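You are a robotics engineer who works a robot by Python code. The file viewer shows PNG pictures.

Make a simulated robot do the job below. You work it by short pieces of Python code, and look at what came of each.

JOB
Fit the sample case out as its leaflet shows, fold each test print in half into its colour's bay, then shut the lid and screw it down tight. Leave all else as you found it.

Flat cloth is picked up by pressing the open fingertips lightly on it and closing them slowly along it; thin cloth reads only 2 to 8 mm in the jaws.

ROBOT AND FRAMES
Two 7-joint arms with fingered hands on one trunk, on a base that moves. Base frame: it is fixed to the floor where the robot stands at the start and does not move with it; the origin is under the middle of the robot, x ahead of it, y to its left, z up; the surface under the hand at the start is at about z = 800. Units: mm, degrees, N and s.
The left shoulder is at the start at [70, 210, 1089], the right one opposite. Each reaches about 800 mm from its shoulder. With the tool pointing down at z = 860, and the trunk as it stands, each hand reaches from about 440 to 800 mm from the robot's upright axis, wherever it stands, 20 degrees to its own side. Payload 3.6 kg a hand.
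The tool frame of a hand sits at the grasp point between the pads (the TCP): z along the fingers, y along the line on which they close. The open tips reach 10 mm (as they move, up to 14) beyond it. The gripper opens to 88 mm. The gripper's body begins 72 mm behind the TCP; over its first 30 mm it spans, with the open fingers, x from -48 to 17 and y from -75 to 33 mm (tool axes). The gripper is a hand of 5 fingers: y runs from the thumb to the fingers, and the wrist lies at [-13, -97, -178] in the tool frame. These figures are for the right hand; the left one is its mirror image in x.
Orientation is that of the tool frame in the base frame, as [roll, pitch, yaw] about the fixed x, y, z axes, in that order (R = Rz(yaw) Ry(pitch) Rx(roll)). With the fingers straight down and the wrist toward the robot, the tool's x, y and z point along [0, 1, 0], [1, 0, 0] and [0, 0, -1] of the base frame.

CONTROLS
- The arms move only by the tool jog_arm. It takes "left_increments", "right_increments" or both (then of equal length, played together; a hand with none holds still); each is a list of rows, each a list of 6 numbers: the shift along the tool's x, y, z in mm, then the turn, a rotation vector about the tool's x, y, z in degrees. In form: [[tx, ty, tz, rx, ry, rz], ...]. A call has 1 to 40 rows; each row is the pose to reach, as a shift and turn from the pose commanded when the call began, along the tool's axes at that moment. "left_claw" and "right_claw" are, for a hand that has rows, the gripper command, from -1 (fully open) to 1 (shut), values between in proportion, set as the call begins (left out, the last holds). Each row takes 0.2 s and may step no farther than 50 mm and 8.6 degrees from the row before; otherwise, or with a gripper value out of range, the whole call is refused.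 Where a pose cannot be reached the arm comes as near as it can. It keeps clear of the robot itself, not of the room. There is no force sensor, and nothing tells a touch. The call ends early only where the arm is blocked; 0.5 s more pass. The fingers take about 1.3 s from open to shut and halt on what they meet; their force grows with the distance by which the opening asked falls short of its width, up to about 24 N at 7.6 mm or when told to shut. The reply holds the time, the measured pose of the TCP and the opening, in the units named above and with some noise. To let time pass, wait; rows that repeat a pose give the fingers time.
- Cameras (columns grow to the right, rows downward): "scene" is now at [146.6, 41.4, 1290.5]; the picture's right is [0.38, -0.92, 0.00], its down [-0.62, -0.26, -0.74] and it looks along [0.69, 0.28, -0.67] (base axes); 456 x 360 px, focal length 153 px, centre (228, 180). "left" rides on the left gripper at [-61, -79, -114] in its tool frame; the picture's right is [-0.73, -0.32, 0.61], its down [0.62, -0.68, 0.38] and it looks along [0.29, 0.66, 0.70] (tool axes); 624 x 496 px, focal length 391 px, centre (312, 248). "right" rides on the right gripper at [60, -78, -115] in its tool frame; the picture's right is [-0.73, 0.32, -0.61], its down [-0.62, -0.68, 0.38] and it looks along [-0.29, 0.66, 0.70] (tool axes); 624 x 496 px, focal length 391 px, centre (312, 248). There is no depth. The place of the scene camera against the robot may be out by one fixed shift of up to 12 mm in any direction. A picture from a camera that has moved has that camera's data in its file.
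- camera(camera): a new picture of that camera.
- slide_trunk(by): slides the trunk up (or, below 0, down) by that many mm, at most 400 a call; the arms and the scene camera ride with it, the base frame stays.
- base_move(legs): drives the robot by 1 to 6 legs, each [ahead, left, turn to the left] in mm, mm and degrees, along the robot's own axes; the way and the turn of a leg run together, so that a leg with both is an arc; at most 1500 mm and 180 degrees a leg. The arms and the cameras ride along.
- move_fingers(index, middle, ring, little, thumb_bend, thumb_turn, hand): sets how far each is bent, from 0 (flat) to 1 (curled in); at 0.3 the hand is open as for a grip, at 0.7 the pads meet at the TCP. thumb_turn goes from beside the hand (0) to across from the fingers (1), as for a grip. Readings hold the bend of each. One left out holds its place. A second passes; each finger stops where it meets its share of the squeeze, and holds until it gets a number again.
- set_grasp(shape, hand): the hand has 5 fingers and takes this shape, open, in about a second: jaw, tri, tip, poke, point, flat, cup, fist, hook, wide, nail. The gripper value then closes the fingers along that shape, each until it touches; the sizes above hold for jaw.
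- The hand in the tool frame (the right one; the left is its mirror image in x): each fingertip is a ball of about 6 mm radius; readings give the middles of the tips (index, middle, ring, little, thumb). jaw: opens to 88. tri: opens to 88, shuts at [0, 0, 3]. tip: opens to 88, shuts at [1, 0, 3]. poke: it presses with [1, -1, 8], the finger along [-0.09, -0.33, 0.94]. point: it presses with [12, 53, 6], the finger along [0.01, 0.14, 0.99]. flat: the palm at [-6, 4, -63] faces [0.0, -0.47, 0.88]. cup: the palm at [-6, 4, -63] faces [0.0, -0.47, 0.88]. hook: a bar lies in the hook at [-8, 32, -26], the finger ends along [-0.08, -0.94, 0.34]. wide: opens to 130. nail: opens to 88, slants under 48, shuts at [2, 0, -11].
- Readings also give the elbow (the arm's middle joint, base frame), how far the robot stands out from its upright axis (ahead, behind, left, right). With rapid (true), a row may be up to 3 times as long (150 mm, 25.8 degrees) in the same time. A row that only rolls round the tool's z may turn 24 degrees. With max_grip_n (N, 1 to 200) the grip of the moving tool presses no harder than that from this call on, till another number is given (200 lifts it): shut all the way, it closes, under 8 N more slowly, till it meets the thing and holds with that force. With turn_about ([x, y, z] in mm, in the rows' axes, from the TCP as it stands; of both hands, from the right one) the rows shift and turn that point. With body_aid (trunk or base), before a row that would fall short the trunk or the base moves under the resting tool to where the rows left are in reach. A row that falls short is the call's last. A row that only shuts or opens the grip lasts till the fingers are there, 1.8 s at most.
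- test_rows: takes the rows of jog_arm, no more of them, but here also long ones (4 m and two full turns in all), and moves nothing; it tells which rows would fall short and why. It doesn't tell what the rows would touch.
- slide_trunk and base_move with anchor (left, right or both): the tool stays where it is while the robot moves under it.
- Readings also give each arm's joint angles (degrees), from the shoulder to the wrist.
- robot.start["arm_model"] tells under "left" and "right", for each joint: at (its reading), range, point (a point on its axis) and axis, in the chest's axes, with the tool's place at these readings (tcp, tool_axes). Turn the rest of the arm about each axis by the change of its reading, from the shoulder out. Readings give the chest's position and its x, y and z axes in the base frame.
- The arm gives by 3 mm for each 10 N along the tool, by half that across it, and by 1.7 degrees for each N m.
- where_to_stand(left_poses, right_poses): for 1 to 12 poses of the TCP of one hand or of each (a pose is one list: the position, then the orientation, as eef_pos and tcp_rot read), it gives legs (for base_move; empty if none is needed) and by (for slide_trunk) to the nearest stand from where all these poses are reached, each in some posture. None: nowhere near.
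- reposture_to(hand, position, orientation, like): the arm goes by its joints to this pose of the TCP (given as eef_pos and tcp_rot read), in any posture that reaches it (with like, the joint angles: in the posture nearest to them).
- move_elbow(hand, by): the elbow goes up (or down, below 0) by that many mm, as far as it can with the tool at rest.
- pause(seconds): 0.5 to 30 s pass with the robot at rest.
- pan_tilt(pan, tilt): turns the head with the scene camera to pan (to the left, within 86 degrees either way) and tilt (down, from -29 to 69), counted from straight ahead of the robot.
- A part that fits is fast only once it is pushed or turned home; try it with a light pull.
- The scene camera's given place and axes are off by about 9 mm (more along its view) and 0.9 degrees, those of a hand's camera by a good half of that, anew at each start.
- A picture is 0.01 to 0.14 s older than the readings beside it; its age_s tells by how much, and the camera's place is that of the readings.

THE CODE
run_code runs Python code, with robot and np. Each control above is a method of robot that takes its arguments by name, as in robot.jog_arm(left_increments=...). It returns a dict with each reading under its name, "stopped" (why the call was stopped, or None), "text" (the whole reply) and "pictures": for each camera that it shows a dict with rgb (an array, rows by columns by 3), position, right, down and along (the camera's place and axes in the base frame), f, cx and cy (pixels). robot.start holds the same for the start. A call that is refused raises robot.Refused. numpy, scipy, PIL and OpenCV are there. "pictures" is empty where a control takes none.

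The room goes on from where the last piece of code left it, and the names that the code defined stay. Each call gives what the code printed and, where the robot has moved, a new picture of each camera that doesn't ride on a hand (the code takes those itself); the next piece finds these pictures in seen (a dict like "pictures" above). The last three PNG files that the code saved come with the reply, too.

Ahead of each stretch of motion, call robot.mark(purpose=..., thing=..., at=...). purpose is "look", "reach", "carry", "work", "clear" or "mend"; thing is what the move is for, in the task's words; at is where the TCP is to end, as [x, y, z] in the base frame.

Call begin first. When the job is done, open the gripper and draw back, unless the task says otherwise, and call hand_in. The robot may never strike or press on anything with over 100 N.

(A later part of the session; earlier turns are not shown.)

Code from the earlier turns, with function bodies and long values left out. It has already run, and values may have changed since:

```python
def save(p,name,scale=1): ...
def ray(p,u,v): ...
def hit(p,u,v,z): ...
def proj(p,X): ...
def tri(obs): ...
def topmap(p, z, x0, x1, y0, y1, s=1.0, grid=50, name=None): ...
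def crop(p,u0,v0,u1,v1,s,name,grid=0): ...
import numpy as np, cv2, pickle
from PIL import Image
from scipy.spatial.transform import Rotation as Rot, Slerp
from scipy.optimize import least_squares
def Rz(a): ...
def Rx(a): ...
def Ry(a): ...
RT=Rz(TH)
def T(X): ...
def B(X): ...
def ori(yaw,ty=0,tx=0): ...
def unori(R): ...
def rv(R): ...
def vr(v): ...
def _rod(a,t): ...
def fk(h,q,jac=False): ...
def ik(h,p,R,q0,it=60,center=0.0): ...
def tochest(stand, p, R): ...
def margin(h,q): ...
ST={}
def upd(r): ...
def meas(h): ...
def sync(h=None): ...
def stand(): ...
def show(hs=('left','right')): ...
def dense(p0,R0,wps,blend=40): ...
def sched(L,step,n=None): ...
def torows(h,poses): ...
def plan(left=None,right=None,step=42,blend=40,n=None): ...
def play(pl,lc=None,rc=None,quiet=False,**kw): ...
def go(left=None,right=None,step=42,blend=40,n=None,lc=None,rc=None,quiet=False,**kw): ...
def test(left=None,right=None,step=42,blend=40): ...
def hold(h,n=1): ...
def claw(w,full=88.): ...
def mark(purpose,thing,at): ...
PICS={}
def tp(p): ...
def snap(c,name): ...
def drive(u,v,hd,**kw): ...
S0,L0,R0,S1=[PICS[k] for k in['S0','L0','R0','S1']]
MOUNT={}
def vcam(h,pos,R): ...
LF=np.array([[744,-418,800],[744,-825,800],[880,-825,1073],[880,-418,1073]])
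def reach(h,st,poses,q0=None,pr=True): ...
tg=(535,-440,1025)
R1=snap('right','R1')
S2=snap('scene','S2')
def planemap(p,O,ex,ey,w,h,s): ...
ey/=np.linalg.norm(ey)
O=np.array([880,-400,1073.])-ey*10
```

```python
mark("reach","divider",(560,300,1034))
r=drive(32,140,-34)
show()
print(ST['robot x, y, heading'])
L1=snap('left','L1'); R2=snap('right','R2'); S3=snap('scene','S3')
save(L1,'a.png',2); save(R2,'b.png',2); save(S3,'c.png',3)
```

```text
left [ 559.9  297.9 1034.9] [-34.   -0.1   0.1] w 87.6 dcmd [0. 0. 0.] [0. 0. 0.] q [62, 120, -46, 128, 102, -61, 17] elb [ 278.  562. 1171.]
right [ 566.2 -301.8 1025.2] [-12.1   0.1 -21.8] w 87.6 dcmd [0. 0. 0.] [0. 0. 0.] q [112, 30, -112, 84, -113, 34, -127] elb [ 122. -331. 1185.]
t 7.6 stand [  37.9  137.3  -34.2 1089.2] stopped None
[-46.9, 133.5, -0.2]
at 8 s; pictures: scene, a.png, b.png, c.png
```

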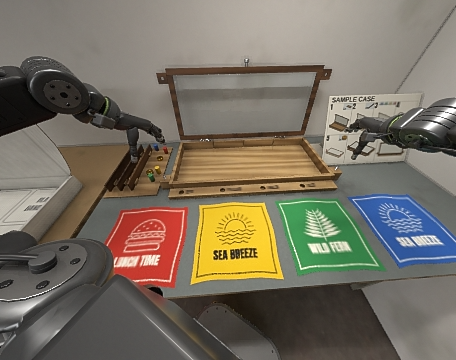

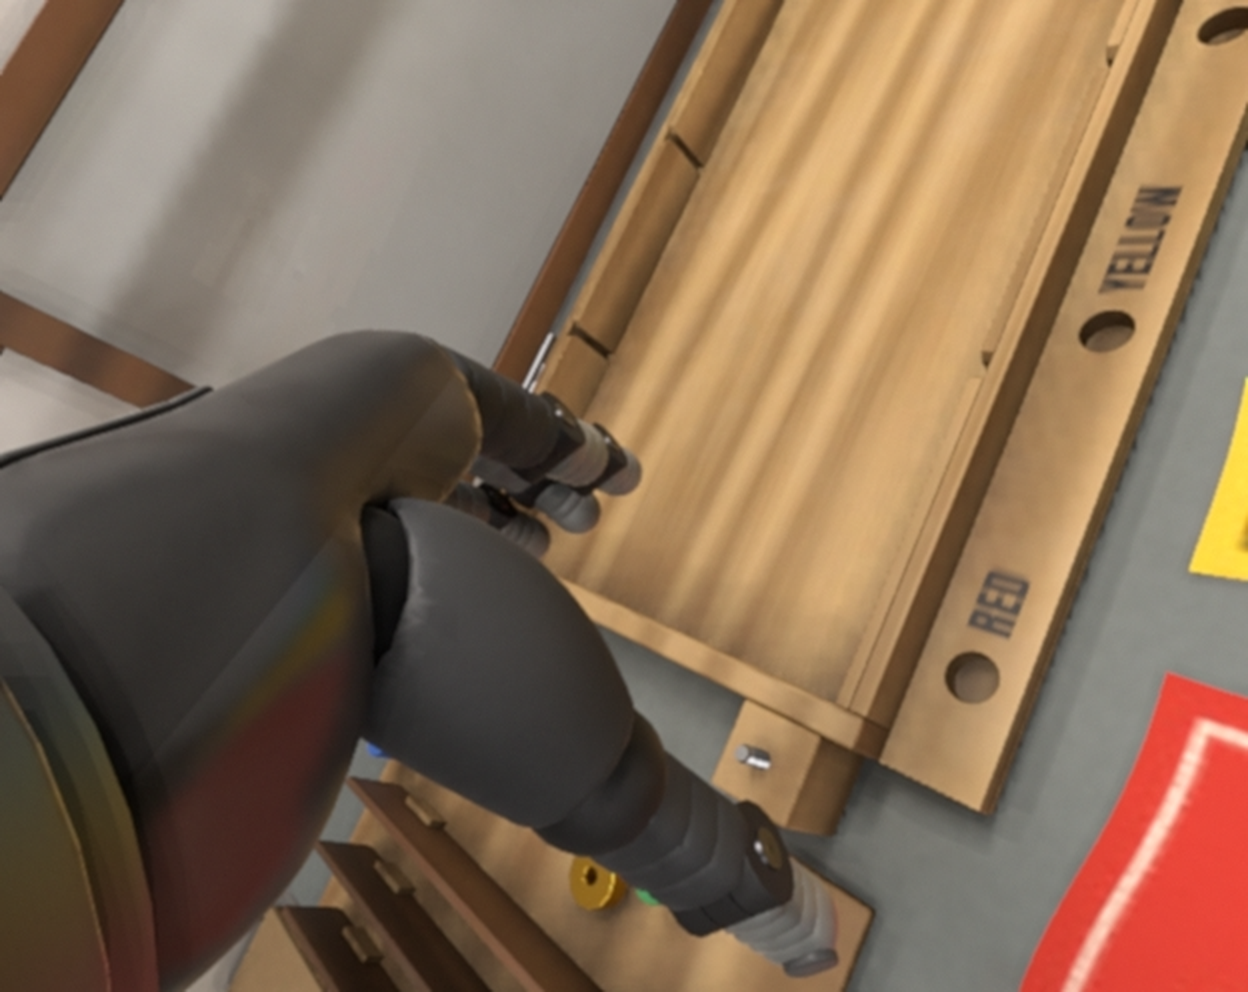

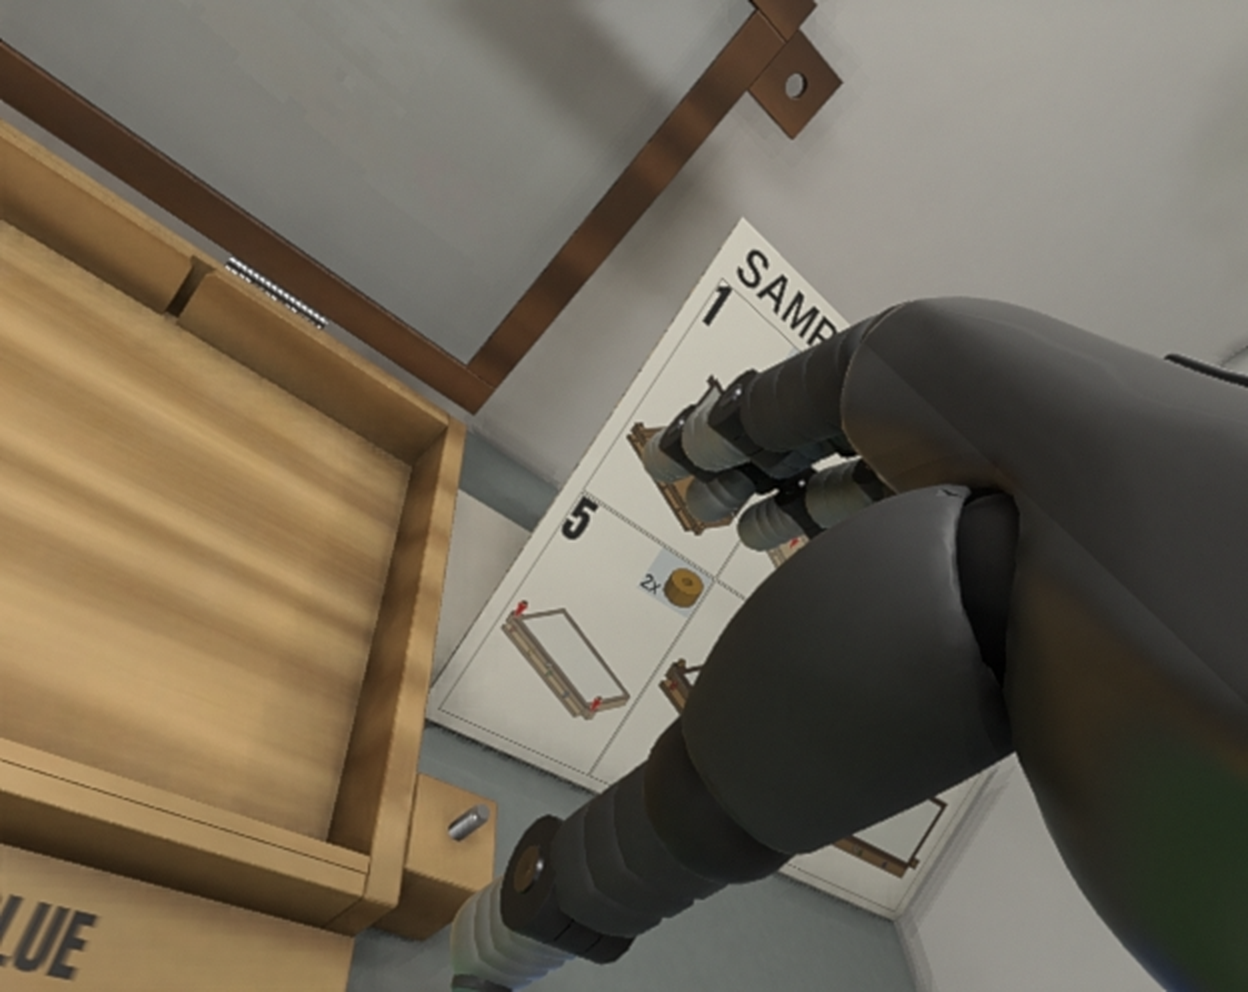

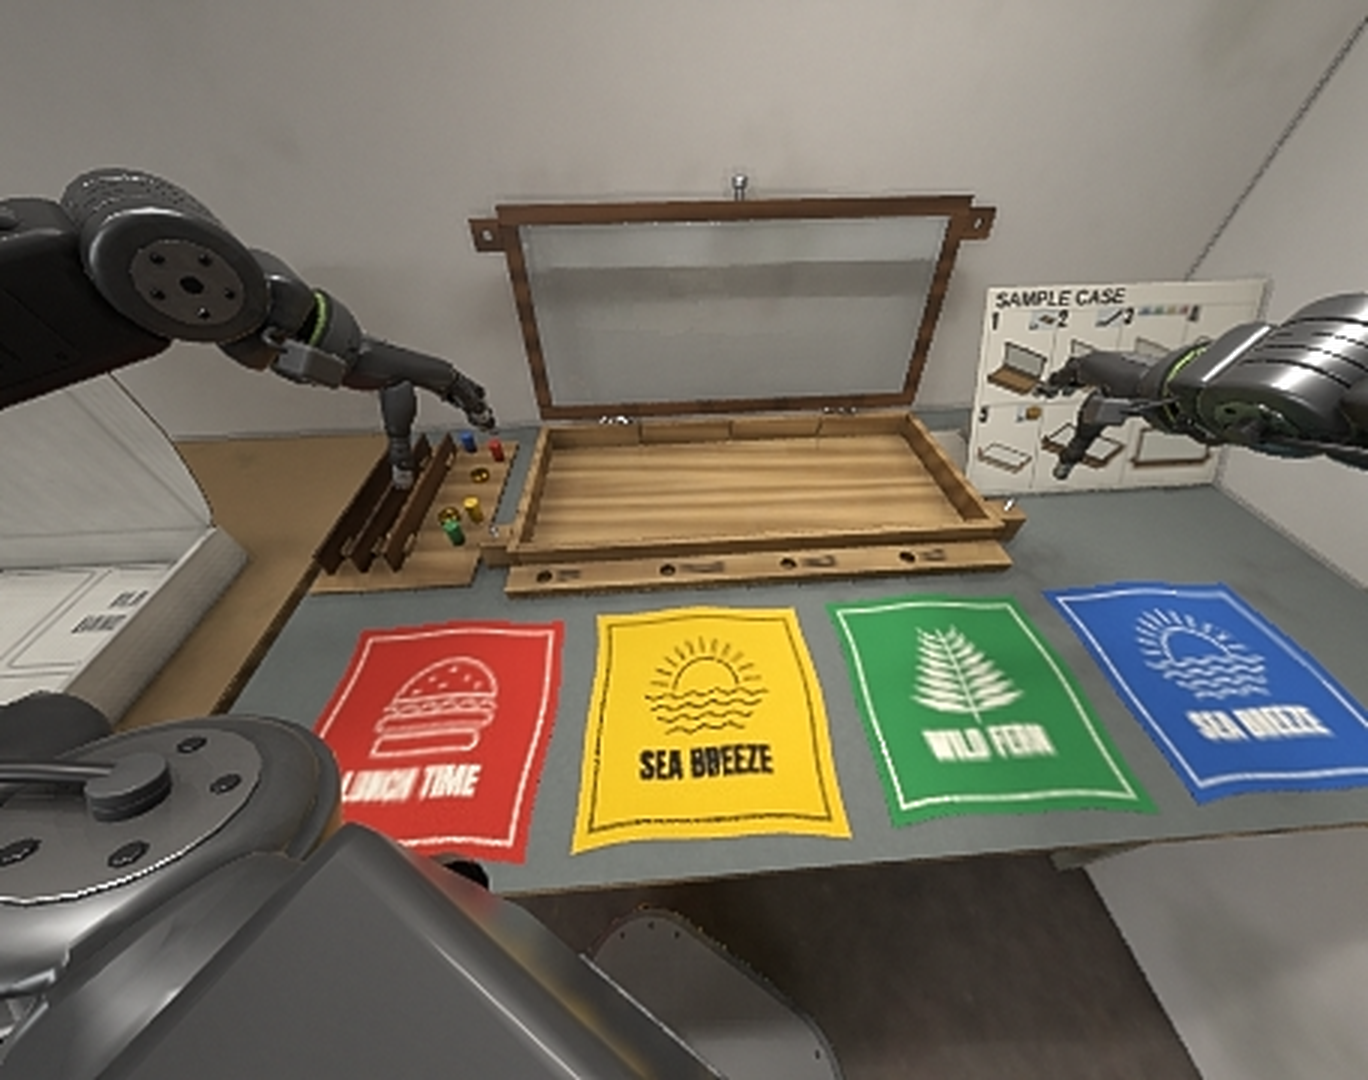

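```python
lib2=r'''
OBS={}
def ob(pic,s,**pts):
    for k,(x,y) in pts.items(): OBS[(pic,k)]=(x/s,y/s)
CAL={c:np.zeros(6) for c in('scene','left','right')}
LM={}; PERR={}
def corr(p,c=None,pe=None):
    c=CAL[p['cam']] if c is None else c
    pe=PERR.get(p['name'],np.zeros(6)) if pe is None else pe
    C=np.array([p['right'],p['down'],p['along']]).T
    U,_,Vt=np.linalg.svd(C); C=U@Vt
    q=dict(p); q['position']=p['position']+C@c[:3]+pe[:3]; C=vr(pe[3:])@C@vr(c[3:])
    q['right'],q['down'],q['along']=C.T; return q
def C_(n): return corr(PICS[n])
CONS=[]   # functions of LM giving weighted residuals
TIPOBS=[] # (pic, point in tool frame, u, v, sigma)
def ba(pr=True,skip=()):
    O={k:v for k,v in OBS.items() if k[1] not in skip}
    names=sorted({k for _,k in O}); pics=sorted({p for p,_ in O})
    for n in names:
        if n not in LM:
            o=[(C_(p),*O[(p,k)]) for p,k in O if k==n]
            LM[n]=tri(o)[0] if len(o)>1 else hit(*o[0],840)
    cams=['scene','left','right']
    x0=np.r_[np.concatenate([CAL[c] for c in cams]),np.concatenate([PERR.get(p,np.zeros(6)) for p in pics]),np.concatenate([LM[n] for n in names])]
    byp={p:([names.index(k) for pp,k in O if pp==p],np.array([O[(pp,k)] for pp,k in O if pp==p])) for p in pics}
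    L0_=np.array([LM[n] for n in names])
    def un(x): return x[:18].reshape(3,6),x[18:18+6*len(pics)].reshape(-1,6),x[18+6*len(pics):].reshape(-1,3)
    def res(x):
        c,pe,L=un(x); out=[]
        for i,p in enumerate(pics):
            P=PICS[p]; q=corr(P,c[cams.index(P['cam'])],pe[i]); idx,uv=byp[p]
            out.append(((proj(q,L[idx])-uv)/(0.6 if P['cam']!='scene' else 0.5)).ravel())
            out.append(pe[i]/([.6]*3+[.1]*3 if P['cam']!='scene' else [1.5]*3+[.2]*3))
        out.append((c/np.array([[8,8,10,.7,.7,.7],[3.5]*3+[.5]*3,[3.5]*3+[.5]*3])).ravel())
        out.append((L-L0_).ravel()/300)
        D=dict(zip(names,L))
        for f in CONS: out.append(np.atleast_1d(f(D)))
        for p,X,u,v,sg in TIPOBS:
            P=PICS[p]; q=corr(P,c[cams.index(P['cam'])],np.zeros(6)); pos,R=ppose(P)
            out.append((proj(q,pos+R@X)-[u,v])/sg)
        return np.concatenate(out)
    s=least_squares(res,x0,loss='soft_l1',f_scale=2,x_scale='jac',max_nfev=40)
    c,pe,L=un(s.x)
    for i,k in enumerate(cams): CAL[k]=c[i]
    for i,p in enumerate(pics): PERR[p]=pe[i]
    for n,X in zip(names,L): LM[n]=X
    if pr:
        for k in cams: print(k,np.round(CAL[k],2))
        for p in pics: print(p,np.round(PERR[p],2).tolist())
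        for n in names:
            print(n,np.round(LM[n],1),' '.join('%s:%.1f'%(p,np.linalg.norm(proj(C_(p),LM[n])-O[(p,k)])) for p,k in O if k==n))
def ppose(P,h=None):
    h=h or P['cam']; st=P['st']
    return T(st[h+'_eef_pos']),RT.T@Rot.from_euler('xyz',st[h+'_tcp_rot'],degrees=True).as_matrix()
def topmap(p,z,x0,x1,y0,y1,s=1.0,grid=50,name=None):
    xs=x1-(np.arange(int((x1-x0)*s))+.5)/s; ys=y1-(np.arange(int((y1-y0)*s))+.5)/s
    Xg,Yg=np.meshgrid(xs,ys,indexing='ij')
    W=np.stack([Xg,Yg,np.full_like(Xg,z)],-1)
    uv=(proj(p,W)-.5).astype(np.float32); uv[(W-p['position'])@p['along']<=0]=-10
    im=np.ascontiguousarray(cv2.remap(p['rgb'],uv[...,0],uv[...,1],cv2.INTER_CUBIC))
    if grid:
        ov=im.copy(); gx=np.arange(np.ceil(x0/grid)*grid,x1,grid); gy=np.arange(np.ceil(y0/grid)*grid,y1,grid)
        for x in gx: r=int((x1-x)*s); cv2.line(ov,(0,r),(im.shape[1],r),(0,255,255),1)
        for y in gy: c=int((y1-y)*s); cv2.line(ov,(c,0),(c,im.shape[0]),(0,255,255),1)
        im=cv2.addWeighted(ov,0.3,im,0.7,0)
        for x in gx: cv2.putText(im,str(int(x)),(2,int((x1-x)*s)-2),0,0.4,(255,255,255),1)
        for y in gy: cv2.putText(im,str(int(y)),(int((y1-y)*s)+2,12),0,0.4,(255,255,255),1)
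    if name: Image.fromarray(im).save(name)
    return im
def view(p,name=None,s=2,box=None,pts=(),lines=(),gamma=1.0):
    u0,v0,u1,v1=box or (0,0,p['rgb'].shape[1],p['rgb'].shape[0])
    im=cv2.resize(p['rgb'][v0:v1,u0:u1],None,fx=s,fy=s,interpolation=cv2.INTER_CUBIC)
    if gamma!=1: im=(255*(im/255.)**gamma).astype(np.uint8)
    def px(X): return tuple(int(a) for a in np.clip(np.round(((proj(p,X)-[u0,v0])*s-.5)*16),-1e6,1e6))
    def ok(X): return (np.asarray(X)-p['position'])@p['along']>5
    for X in pts:
        if ok(X): cv2.circle(im,px(X),40,(255,0,255),1,cv2.LINE_AA,4)
    for Ln in lines:
        col=(0,255,255)
        if isinstance(Ln,tuple): Ln,col=Ln
        for a,b in zip(Ln[:-1],Ln[1:]):
            if ok(a) and ok(b): cv2.line(im,px(a),px(b),col,1,cv2.LINE_AA,4)
    if name: Image.fromarray(im).save(name)
    return im
def circ(c,r,n=24,R=np.eye(3)):
    t=np.linspace(0,2*np.pi,n+1); return list(np.asarray(c,float)+np.stack([np.cos(t)*r,np.sin(t)*r,0*t],-1)@R.T)
def tips(P,h=None):
    h=h or P['cam']; pos,R=ppose(P,h); return pos+np.array(P['st'][h+'_fingertips'])@R.T
'''
open('lib2.py','w').write(lib2); exec(lib2)
np.set_printoptions(suppress=True,precision=2,linewidth=160)
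ob('L0',2,hY=(915,596),hG=(1043,281),hB=(1155,2),gTL=(1211,238),yTL=(973,861),yTR=(1190,317),rTR=(945,969),nutA=(367,937))
ob('L1',2,hY=(1107,331),hG=(1222,25),hR=(973,677),yTL=(1191,572),rTR=(1168,672),stL=(746,754),ledFL=(983,811),blkBL=(746,701),nutB=(590,877))
ob('R0',2,hB=(398,396),gTL=(6,490),gTR=(619,563),bTL=(677,561),stR=(707,329),lfBL=(651,268),lf5=(853,124),lfb2=(748,306),cFR=(671,386),blkFR=(722,380),lfTR=(1215,88))
ob('R1',2,stR=(157,588),lfBL=(165,538),lf5=(526,415),lfb2=(387,626),cBR=(283,273),blkFR=(168,687),blkBR=(207,605),lfTL=(535,1),lidBR=(295,261),lidBRi=(281,203))
ob('R2',2,stR=(481,812),lfBL=(425,718),lf5=(714,579),lfb2=(590,775),cBR=(466,425),cFR=(397,905),blkBR=(496,803),lfTL=(742,218),lidBR=(474,414),lidBRi=(467,367),lfBR=(894,919),earR=(796,86))
ob('S0',3,hY=(511,600),hG=(633,582),hB=(747,566),hR=(381,619),gTL=(668,618),gTR=(843,593),bTL=(871,587),yTL=(434,653),yTR=(638,626),rTR=(399,666),earR=(789,258),earL=(307,283),knob=(559,229),lfTL=(800,314),lfTR=(1040,298))
ob('S2',3,hY=(566,555),hG=(684,549),hB=(800,543),hR=(445,562),gTL=(716,587),gTR=(903,583),bTL=(928,576),yTL=(492,596),yTR=(686,592),rTR=(461,604),earR=(877,219),earL=(396,232),knob=(640,180),lfTL=(885,282),lfTR=(1161,275),lfBL=(875,487))
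ob('S3',3,hY=(668,569),hG=(787,563),hB=(907,556),hR=(544,576),gTL=(825,602),gTR=(1016,596),bTL=(1043,592),yTL=(597,612),yTR=(795,607),rTR=(566,620),earR=(977,222),earL=(487,235),knob=(740,182),lfTL=(987,288),lfTR=(1271,278),nutA=(480,473),nutB=(449,514))
CONS[:]=[lambda D:np.diff([D[k][2] for k in('hR','hY','hG','hB')])/.2, lambda D:np.diff([D[k][2] for k in('gTL','gTR','bTL','yTL','yTR','rTR')])/1.0,
 lambda D:np.diff(np.array([D[k][:2] for k in('hR','hY','hG','hB')]),2,axis=0).ravel()/.3,
 lambda D:(D['stL'][2]-D['stR'][2])/.2, lambda D:(D['blkBL'][2]-D['blkBR'][2])/.2,lambda D:(D['ledFL'][2]-D['hR'][2])/.2,lambda D:(D['nutA'][2]-D['nutB'][2])/.2,
 lambda D:(D['cFR'][2]-D['cBR'][2])/.2,lambda D:(D['lfBL'][2]-D['lfBR'][2])/.3]
ba()
for n in('L1','R2'):
    view(C_(n),n[0]+'.png',2,pts=list(tips(PICS[n]))+list(LM.values()))
```

```text
scene [ 1.89  8.84  5.21  0.3  -0.18 -0.12]
left [-6.09 -0.54 -2.33  0.36 -0.11  0.12]
right [-0.43  1.47  4.56 -0.54  0.06 -0.16]
L0 [0.27, 0.27, 0.43, -0.03, -0.06, 0.05]
L1 [-0.21, -0.22, -0.28, 0.02, 0.05, -0.06]
R0 [-0.08, -0.16, -0.04, 0.0, 0.05, -0.02]
R1 [-0.12, -0.11, -0.0, 0.02, -0.01, -0.03]
R2 [0.19, 0.23, -0.04, -0.02, -0.02, 0.04]
S0 [-0.04, -0.59, 0.38, 0.01, -0.07, 0.0]
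S2 [-0.18, 0.47, -0.11, -0.04, 0.0, -0.04]
S3 [0.01, 0.05, -0.54, 0.02, 0.04, 0.05]
bTL [ 525.  -396.   798.5] R0:0.2 S0:0.2 S2:0.4 S3:0.4
blkBL [653.8 306.6 848.1] L1:0.0
blkBR [ 653.9 -404.3  848.1] R1:0.2 R2:0.2
blkFR [ 614.2 -403.7  849.8] R0:0.5 R1:0.3
cBR [ 906.3 -363.5  848.9] R1:0.3 R2:0.4
cFR [ 601.5 -364.   848.9] R0:0.1 R2:0.1
earL [ 949.9  327.1 1122.8] S0:0.1 S2:0.1 S3:0.1
earR [ 960.7 -386.7 1127. ] R2:0.0 S0:0.3 S2:0.2 S3:0.1
gTL [ 524.4 -102.4  798.9] L0:0.1 R0:0.2 S0:0.5 S2:0.6 S3:0.4
gTR [ 520.2 -354.7  798.6] R0:0.3 S0:0.7 S2:1.1 S3:0.4
hB [ 579.6 -228.2  818.1] L0:0.3 R0:0.3 S0:0.1 S2:0.3 S3:0.2
hG [579.5 -66.2 818.1] L0:0.6 L1:0.8 S0:0.3 S2:0.2 S3:0.7
hR [579.3 258.1 818. ] L1:0.3 S0:0.6 S2:0.4 S3:0.3
hY [579.3  96.  818. ] L0:0.3 L1:0.3 S0:0.2 S2:0.0 S3:0.1
knob [ 961.1  -27.9 1176.9] S0:0.5 S2:0.3 S3:0.2
ledFL [558.8 304.9 818. ] L1:0.0
lf5 [ 785.6 -492.3  924.9] R0:0.1 R1:0.2 R2:0.1
lfBL [ 703.6 -382.3  819.2] R0:7.8 R1:1.4 R2:1.1 S2:1.1
lfBR [ 707.2 -780.1  819.2] R2:0.0
lfTL [ 871.9 -384.1 1063.6] R1:0.4 R2:0.4 S0:0.5 S2:0.5 S3:0.2
lfTR [ 869.9 -813.2 1068.1] R0:0.1 S0:0.5 S2:0.3 S3:0.0
lfb2 [ 718.7 -493.1  813.2] R0:0.2 R1:0.3 R2:0.2
lidBR [ 914.7 -365.1  855.2] R1:0.2 R2:0.2
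lidBRi [ 917.3 -341.7  879.6] R1:0.5 R2:0.5
nutA [821.1 403.4 811. ] L0:0.1 S3:0.3
nutB [720.3 423.3 811. ] L1:0.1 S3:0.2
rTR [521.8 228.3 797.4] L0:0.2 L1:0.2 S0:1.0 S2:0.3 S3:0.3
stL [633.9 324.8 864.9] L1:0.0
stR [ 635.9 -384.9  864.9] R0:2.3 R1:1.4 R2:0.6
yTL [525.7 187.6 798.4] L0:0.7 L1:0.7 S0:0.6 S2:1.0 S3:1.0
yTR [521.5 -63.  797.7] L0:0.2 S0:0.2 S2:0.3 S3:0.2
at 8 s; pictures: L.png, R.png
```

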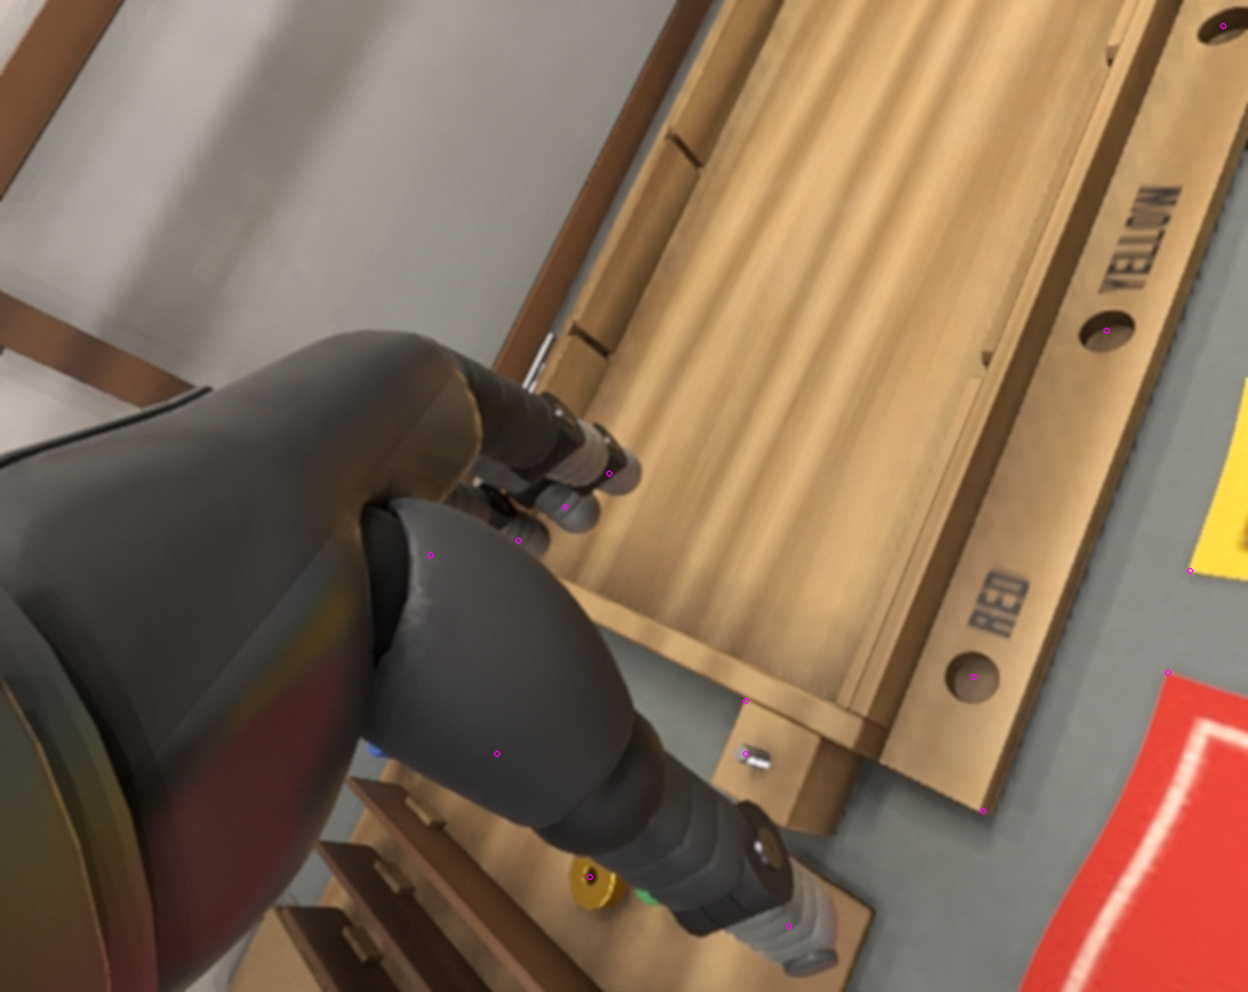

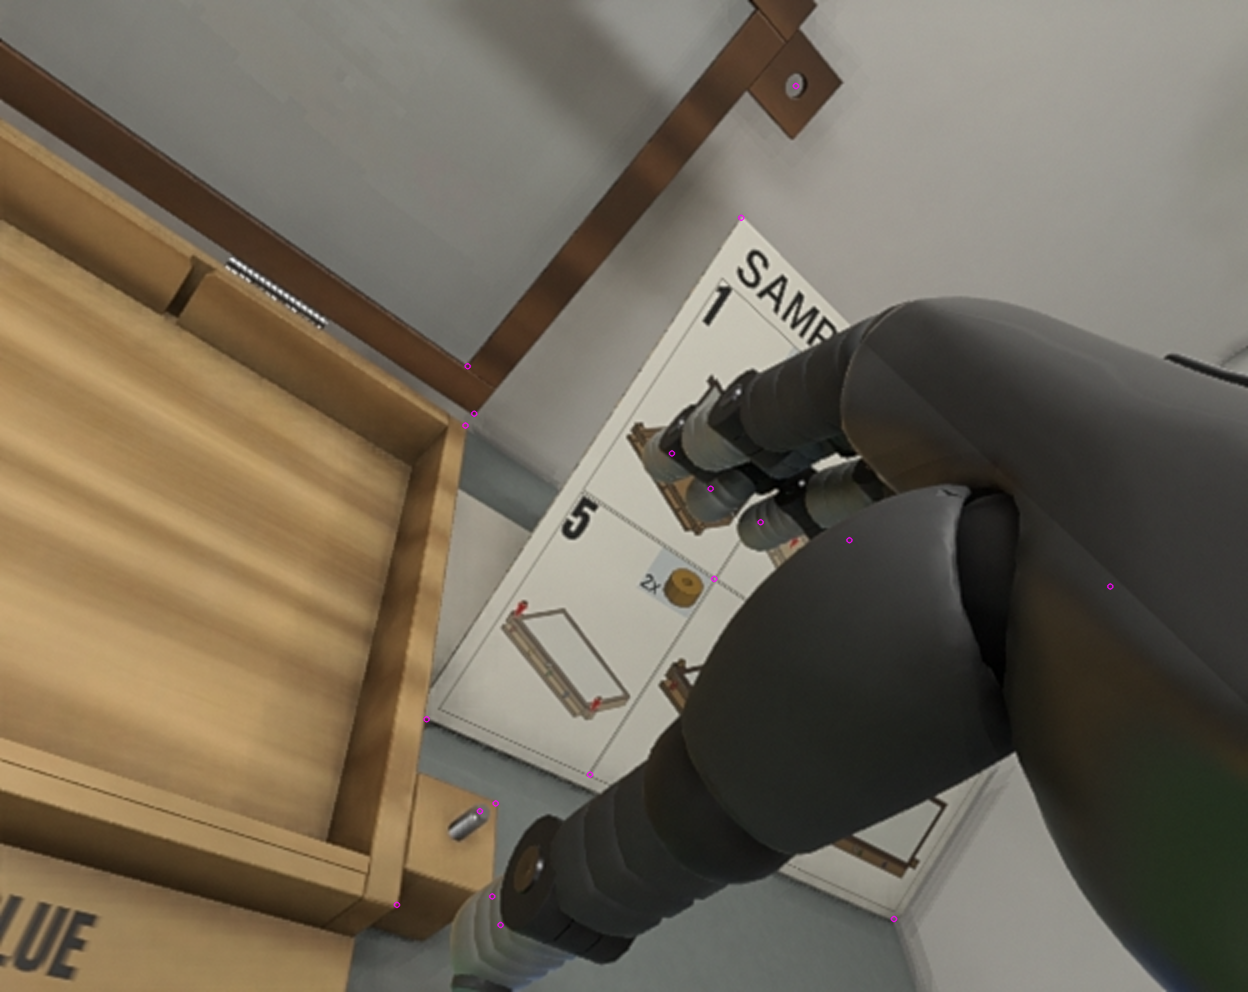

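```python
del OBS[('R0','lfBL')]
topmap(C_('L1'),848,560,960,80,620,2.4,grid=20,name='a.png')
topmap(C_('S3'),845,560,960,260,660,2.4,grid=20,name='b.png')
print(tri([(C_('L1'),352/2,780/2),(C_('L0'),228/2,950/2)]))
topmap(C_('R2'),848,560,960,-440,-120,2.4,grid=20,name='c.png')
```

```text
(array([901.43, 463.27, 842.75]), [array([-0.8, -0.6]), array([0.8, 0.6])])
at 8 s; pictures: a.png, b.png, c.png
```

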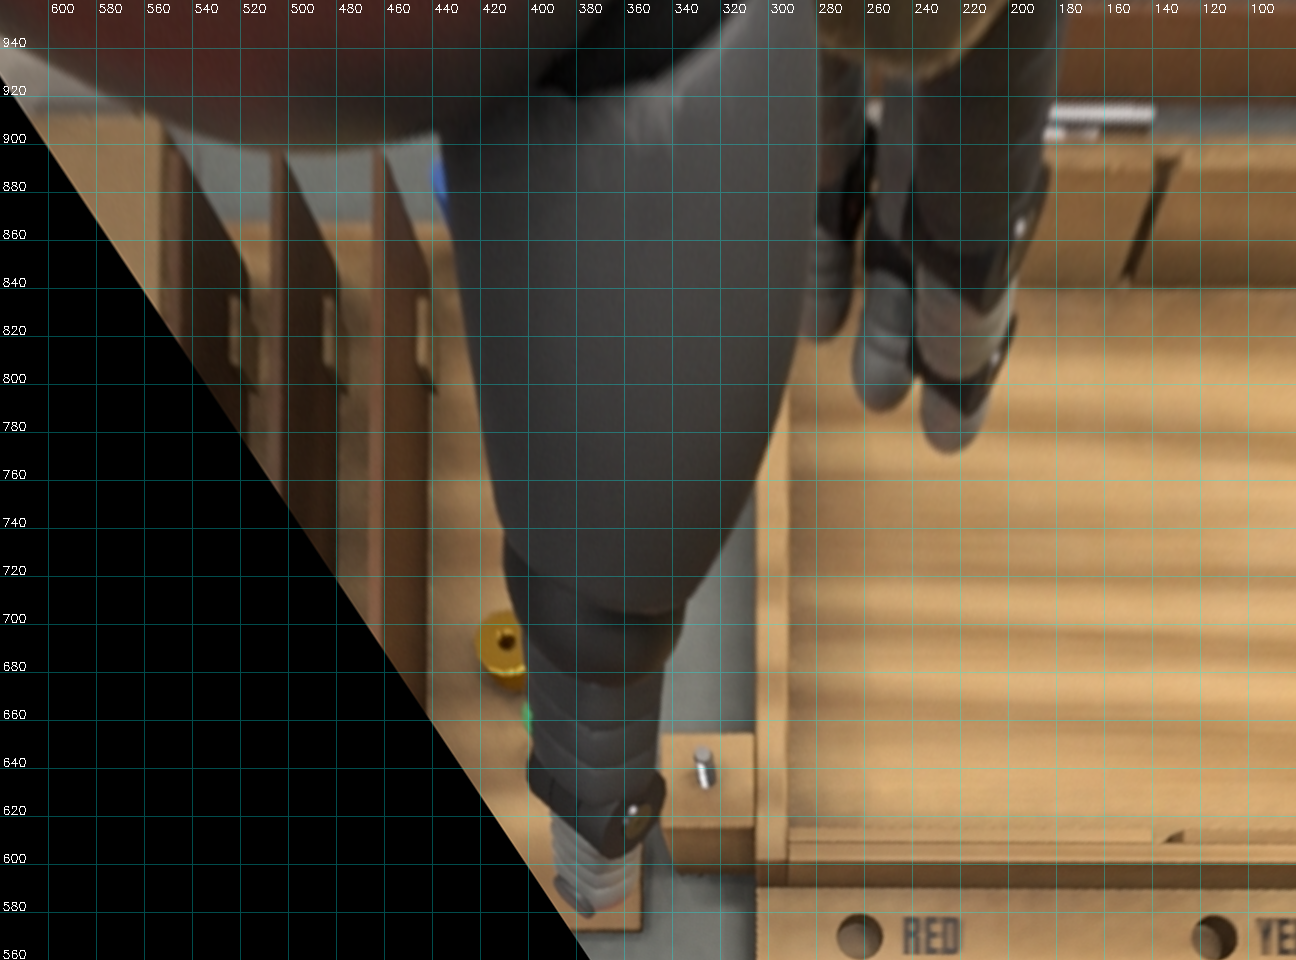

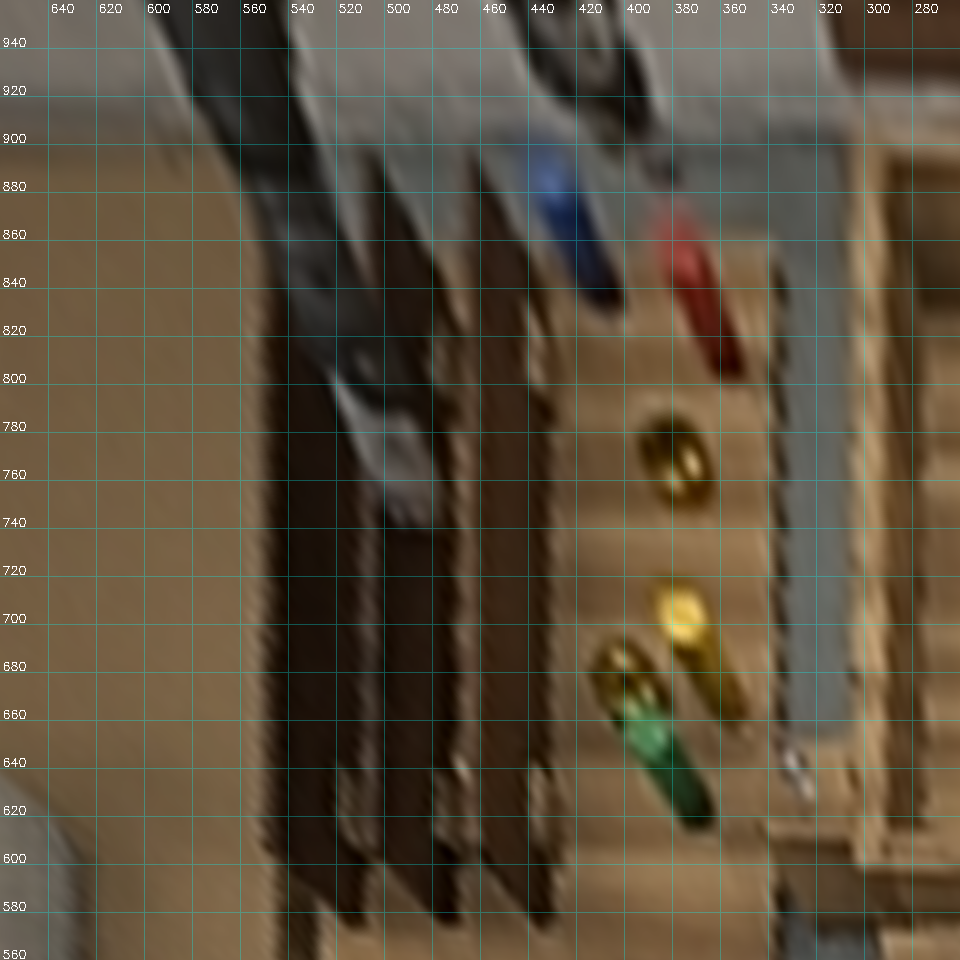

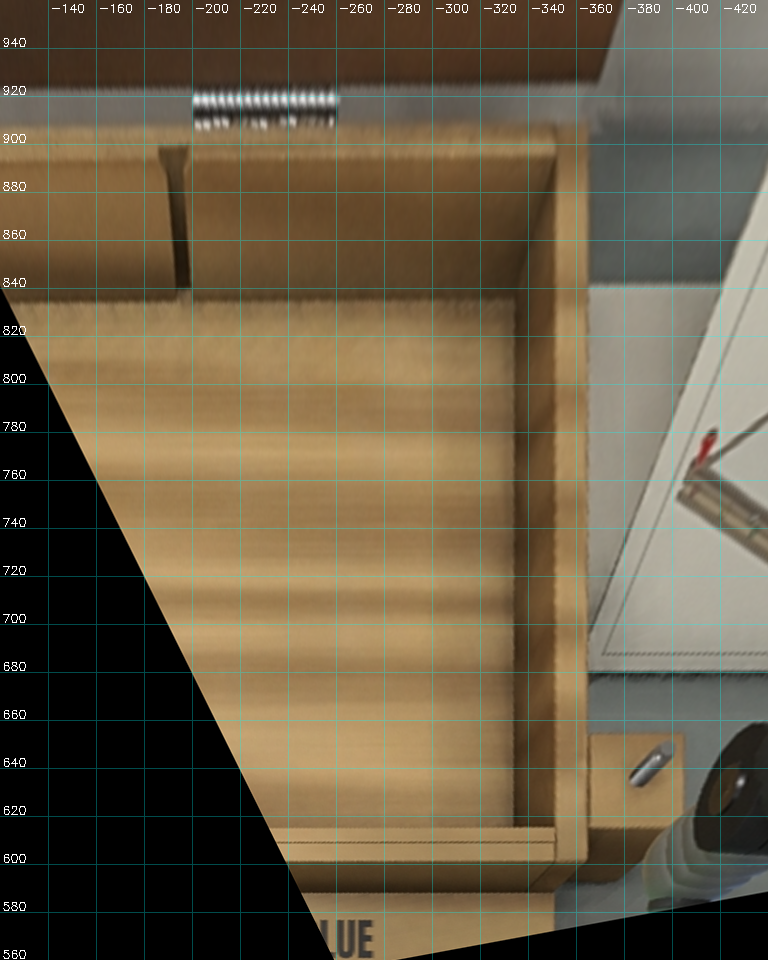

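```python
OD=ori(-90,30,0)
reach('left',stand(),[((735,464,915),OD),((754,464,828),OD),((754,505,828),OD),((754,547,828),OD),((754,-192,875),OD),((754,-192,830),OD)])
OD=ori(-90,38,0)
reach('left',stand(),[((735,464,915),OD),((754,464,828),OD),((754,505,828),OD),((754,547,828),OD),((754,-192,875),OD),((754,-192,830),OD)])
OD=ori(-90,32,0)
test(left=[((725,464,905),OD),((752,464,828),OD)])
test(left=[((725,464,905),OD),((752,464,828),OD),((752,464,900),OD),((752,-192,900),OD),((752,-192,830),OD)])
```

```text
[735 464 915] [-90.  30.  -0.] q [88, 100, -92, 67, 133, -63, -110] e 0.0 0.0 m 18 elb [ 366.  538. 1090.]
   [754 464 828] [-90.  30.  -0.] q [68, 91, -93, 55, 155, -55, -129] e 0.0 0.0 m 9 elb [ 402.  513. 1080.]
   [754 505 828] [-90.  30.  -0.] q [43, 88, -68, 42, 157, -64, -134] e 0.0 0.0 m 7 elb [ 412.  504. 1068.]
   [754 547 828] [-90.  30.  -0.] q [56, 77, -80, 14, 158, -80, -142] e 1.7 0.5 m 1 elb [ 445.  466. 1040.]
   [ 754 -192  875] [-90.  30.  -0.] q [79, 8, -64, 28, 69, -45, -51] e 0.0 0.0 m 26 elb [ 473.  116. 1043.]
   [ 754 -192  830] [-90.  30.  -0.] q [76, 3, -60, 17, 71, -40, -61] e 0.0 0.0 m 15 elb [ 456.   94. 1032.]
   [735 464 915] [-90.  38.  -0.] q [101, 104, -102, 73, 131, -57, -114] e 0.0 0.0 m 24 elb [ 343.  549. 1075.]
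   [754 464 828] [-90.  38.  -0.] q [96, 96, -120, 62, 157, -47, -136] e 0.0 0.0 m 7 elb [ 381.  528. 1075.]
   [754 505 828] [-90.  38.  -0.] q [105, 94, -132, 51, 163, -55, -142] e 0.0 0.0 m 1 elb [ 390.  522. 1072.]
   [754 547 828] [-90.  38.  -0.] q [120, 94, -146, 43, 163, -60, -145] e 7.2 1.8 m 1 elb [ 391.  521. 1067.]
   [ 754 -192  875] [-90.  38.  -0.] q [83, 15, -89, 42, 72, -35, -34] e 0.0 0.0 m 38 elb [ 490.  145. 1053.]
   [ 754 -192  830] [-90.  38.  -0.] q [75, 12, -78, 37, 64, -33, -39] e 0.0 0.0 m 35 elb [ 478.  135. 1018.]
every row is in reach
left fingertips at the last pose, as now bent (base frame): [[389.0, 762.0, 824.0], [399.0, 769.0, 831.0], [408.0, 774.0, 841.0], [409.0, 777.0, 861.0], [336.0, 847.0, 828.0]]
every row is in reach
left fingertips at the last pose, as now bent (base frame): [[755.0, 218.0, 826.0], [766.0, 224.0, 833.0], [774.0, 230.0, 843.0], [775.0, 233.0, 863.0], [703.0, 302.0, 830.0]]
at 8 s; pictures: scene
```

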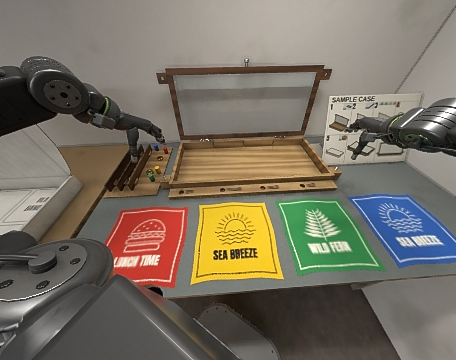

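```python
mark("reach","first divider",(752,464,828))
r=upd(robot.set_grasp(shape='tri',hand='left')); print(ST['left_fingertips'],ST['left_bend'])
go(left=[((720,464,895),OD)],lc=claw(36))
print(ST['left_fingertips'],ST['left_bend'])
L2=snap('left','L2')
view(C_('L2'),'a.png',2,pts=list(tips(L2))+list(LM.values()))
```

```text
[[-6.2, 49.7, 1.9], [6.5, 49.7, 2.9], [21.9, -6.4, -43.1], [31.0, -7.0, -46.0], [-0.6, -50.5, 0.9]] [0.31, 0.3, 0.92, 0.92, 0.3, 0.97]
left [723.4 464.8 892.8] [-90.1  32.2   0. ] w 36.6 dcmd [ 3.4  0.8 -2.2] [-0.  -0.2 -0.1] q [86, 104, -95, 74, 137, -56, -114] elb [ 344.  551. 1089.]
t 11.5 stand [  38.4  138.3  -34.2 1088.7] stopped None
[[-6.7, 23.8, 3.4], [6.8, 23.6, 3.9], [21.2, -6.0, -45.7], [31.0, -6.9, -51.2], [-0.8, -24.0, 2.1]] [0.54, 0.54, 0.95, 0.96, 0.52, 1.0]
at 12 s; pictures: scene, a.png
```

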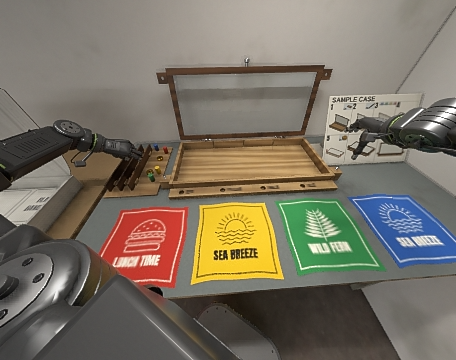

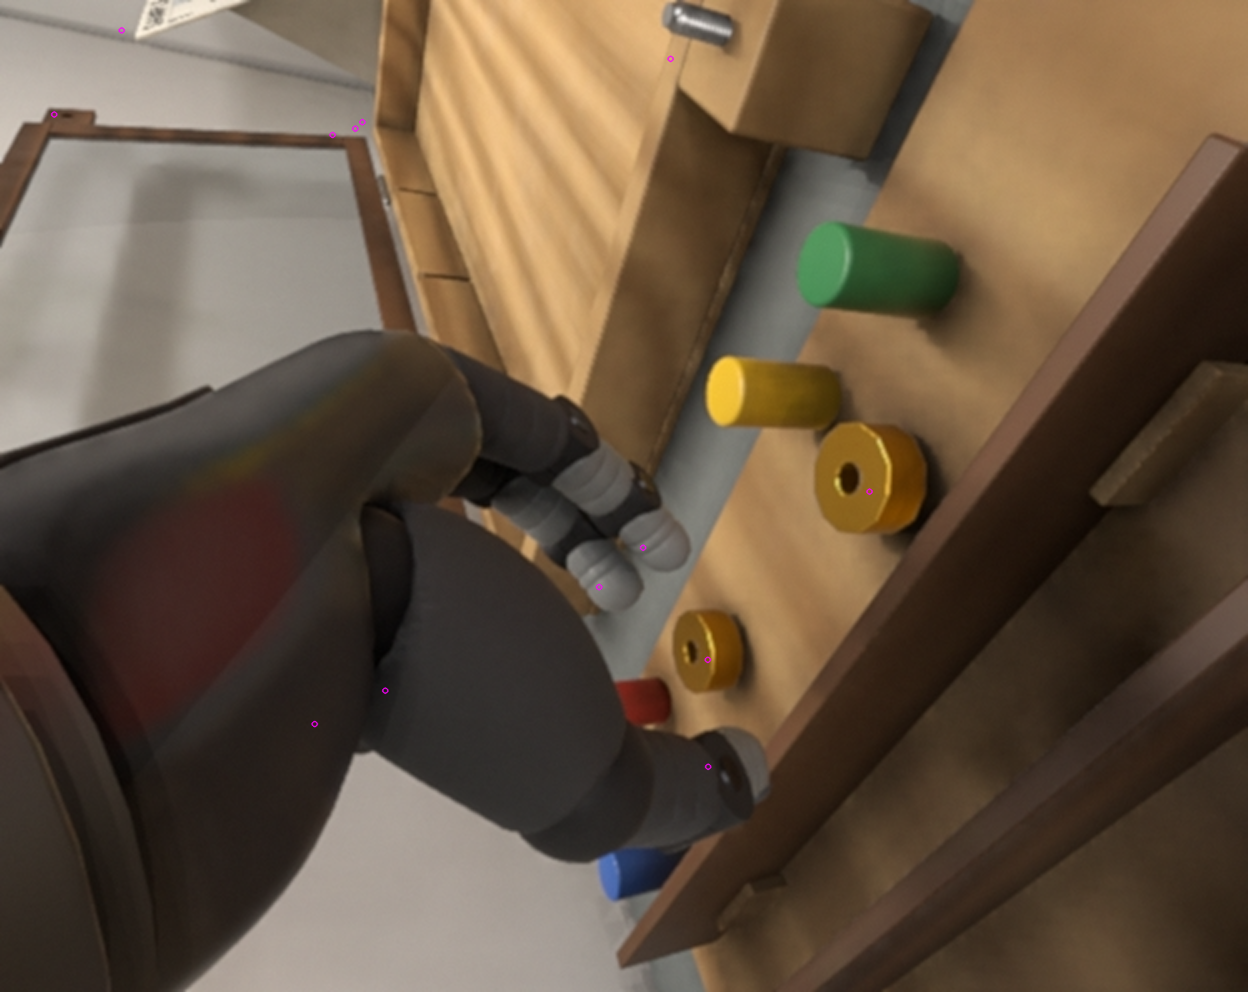

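```python
ob('L2',2,stL=(673,14),nutA=(690,651),nutB=(847,479),earR=(66,115),lfTL=(136,39),cBR=(375,127),lidBR=(366,139),lidBRi=(345,149),blkBL=(678,88),pG=(826,265),pY=(726,392),pB=(612,872),d1f=(620,965),d1n=(1230,139))
ob('L1',2,d1f=(352,781)); ob('L0',2,d1f=(229,951),pR=(317,857))
ob('S3',3,pG=(450,526),pY=(471,504),pB=(466,435),pR=(495,443))
ob('S2',3,pG=(360,512),pY=(385,492),pR=(420,436))
CONS.append(lambda D:np.diff([D[k][2] for k in('pR','pY','pG','pB')])/.2)
CONS.append(lambda D:(D['d1n'][2]-D['d1f'][2])/.2)
ba()
view(C_('L2'),'a.png',2,pts=list(tips(L2))+list(LM.values()))
topmap(C_('L2'),LM['d1f'][2],580,930,280,560,3.2,grid=10,name='b.png');
```

```text
scene [ 4.33  5.72  6.19  0.43 -0.56  0.09]
left [-7.47 -0.59 -4.72  0.53 -0.73  0.19]
right [-0.44 -0.93  4.49 -0.36 -0.06  0.07]
L0 [0.47, 0.4, 0.17, -0.02, -0.03, 0.0]
L1 [-0.41, -0.26, -0.05, 0.04, 0.02, -0.1]
L2 [-0.09, -0.02, 0.01, -0.07, 0.01, 0.05]
R0 [0.11, -0.13, -0.05, 0.05, 0.02, -0.02]
R1 [-0.06, -0.35, -0.17, -0.04, 0.02, -0.03]
R2 [0.01, 0.41, 0.11, 0.0, -0.04, 0.03]
S0 [0.3, -0.62, -0.05, 0.03, -0.03, 0.03]
S2 [-0.13, 0.28, -0.33, -0.03, -0.01, -0.01]
S3 [-0.29, 0.14, 0.18, 0.02, 0.0, 0.0]
bTL [ 527.8 -391.9  801.8] R0:0.2 S0:0.3 S2:0.3 S3:0.5
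blkBL [659.5 308.2 848.6] L1:0.3 L2:0.2
blkBR [ 657.2 -402.2  848.6] R1:0.2 R2:0.2
blkFR [ 616.7 -401.6  851.3] R0:1.0 R1:0.5
cBR [ 906.8 -360.5  851.8] R1:0.3 R2:1.0 L2:1.5
cFR [ 603.2 -360.4  851.9] R0:0.4 R2:0.2
d1f [908.6 468.1 847.1] L2:0.1 L1:1.0 L0:0.5
d1n [616.6 467.2 847.1] L2:0.0
earL [ 945.3  324.6 1130.4] S0:0.1 S2:0.2 S3:0.2
earR [ 953.7 -381.7 1129.6] R2:0.4 S0:0.2 S2:0.4 S3:0.3 L2:0.4
gTL [ 527.8 -100.8  801.9] L0:0.1 R0:0.2 S0:0.4 S2:0.5 S3:0.4
gTR [ 523.1 -351.1  801.7] R0:0.4 S0:0.7 S2:1.1 S3:0.5
hB [ 582.4 -225.9  822. ] L0:0.4 R0:0.7 S0:0.0 S2:0.2 S3:0.2
hG [582.4 -64.2 822. ] L0:0.6 L1:1.1 S0:0.2 S2:0.2 S3:0.6
hR [582.4 259.4 822. ] L1:0.3 S0:0.5 S2:0.2 S3:0.1
hY [582.4  97.6 822. ] L0:0.4 L1:0.2 S0:0.2 S2:0.1 S3:0.1
knob [ 958.3  -27.8 1181.5] S0:0.5 S2:0.2 S3:0.2
ledFL [561.7 306.3 822. ] L1:0.0
lf5 [ 788.  -490.   926.6] R0:0.3 R1:0.2 R2:0.5
lfBL [ 710.3 -380.9  815.4] R1:0.5 R2:0.7 S2:0.6
lfBR [ 713.6 -784.4  815.4] R2:0.0
lfTL [ 873.  -382.  1065.9] R1:0.2 R2:0.3 S0:0.5 S2:0.3 S3:0.2 L2:0.4
lfTR [ 864.1 -800.3 1069.4] R0:0.1 S0:0.6 S2:0.3 S3:0.1
lfb2 [ 721.9 -490.8  814.3] R0:0.3 R1:0.2 R2:0.5
lidBR [ 919.5 -362.5  856.6] R1:0.1 R2:0.2 L2:0.3
lidBRi [ 925.2 -339.3  879.6] R1:0.5 R2:0.8 L2:0.3
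nutA [816.7 400.6 824.2] L0:0.2 S3:0.3 L2:0.1
nutB [716.6 421.5 824.2] L1:1.0 S3:0.4 L2:0.3
pB [901.9 438.5 842.4] L2:0.1 S3:0.4
pG [669.9 398.3 842.4] L2:0.1 S3:0.5 S2:0.1
pR [874.  383.5 842.3] L0:0.1 S3:0.3 S2:0.2
pY [717.6 382.5 842.3] L2:0.1 S3:0.6 S2:0.3
rTR [525.  229.8 801.1] L0:0.2 L1:0.3 S0:0.9 S2:0.1 S3:0.4
stL [639.  326.7 865.4] L1:0.2 L2:0.1
stR [ 639.  -382.9  865.4] R0:1.5 R1:1.5 R2:0.5
yTL [528.9 189.1 801.9] L0:0.7 L1:0.6 S0:0.7 S2:1.2 S3:1.2
yTR [524.7 -61.1 801.2] L0:0.3 S0:0.3 S2:0.4 S3:0.2
at 12 s; pictures: a.png, b.png
```

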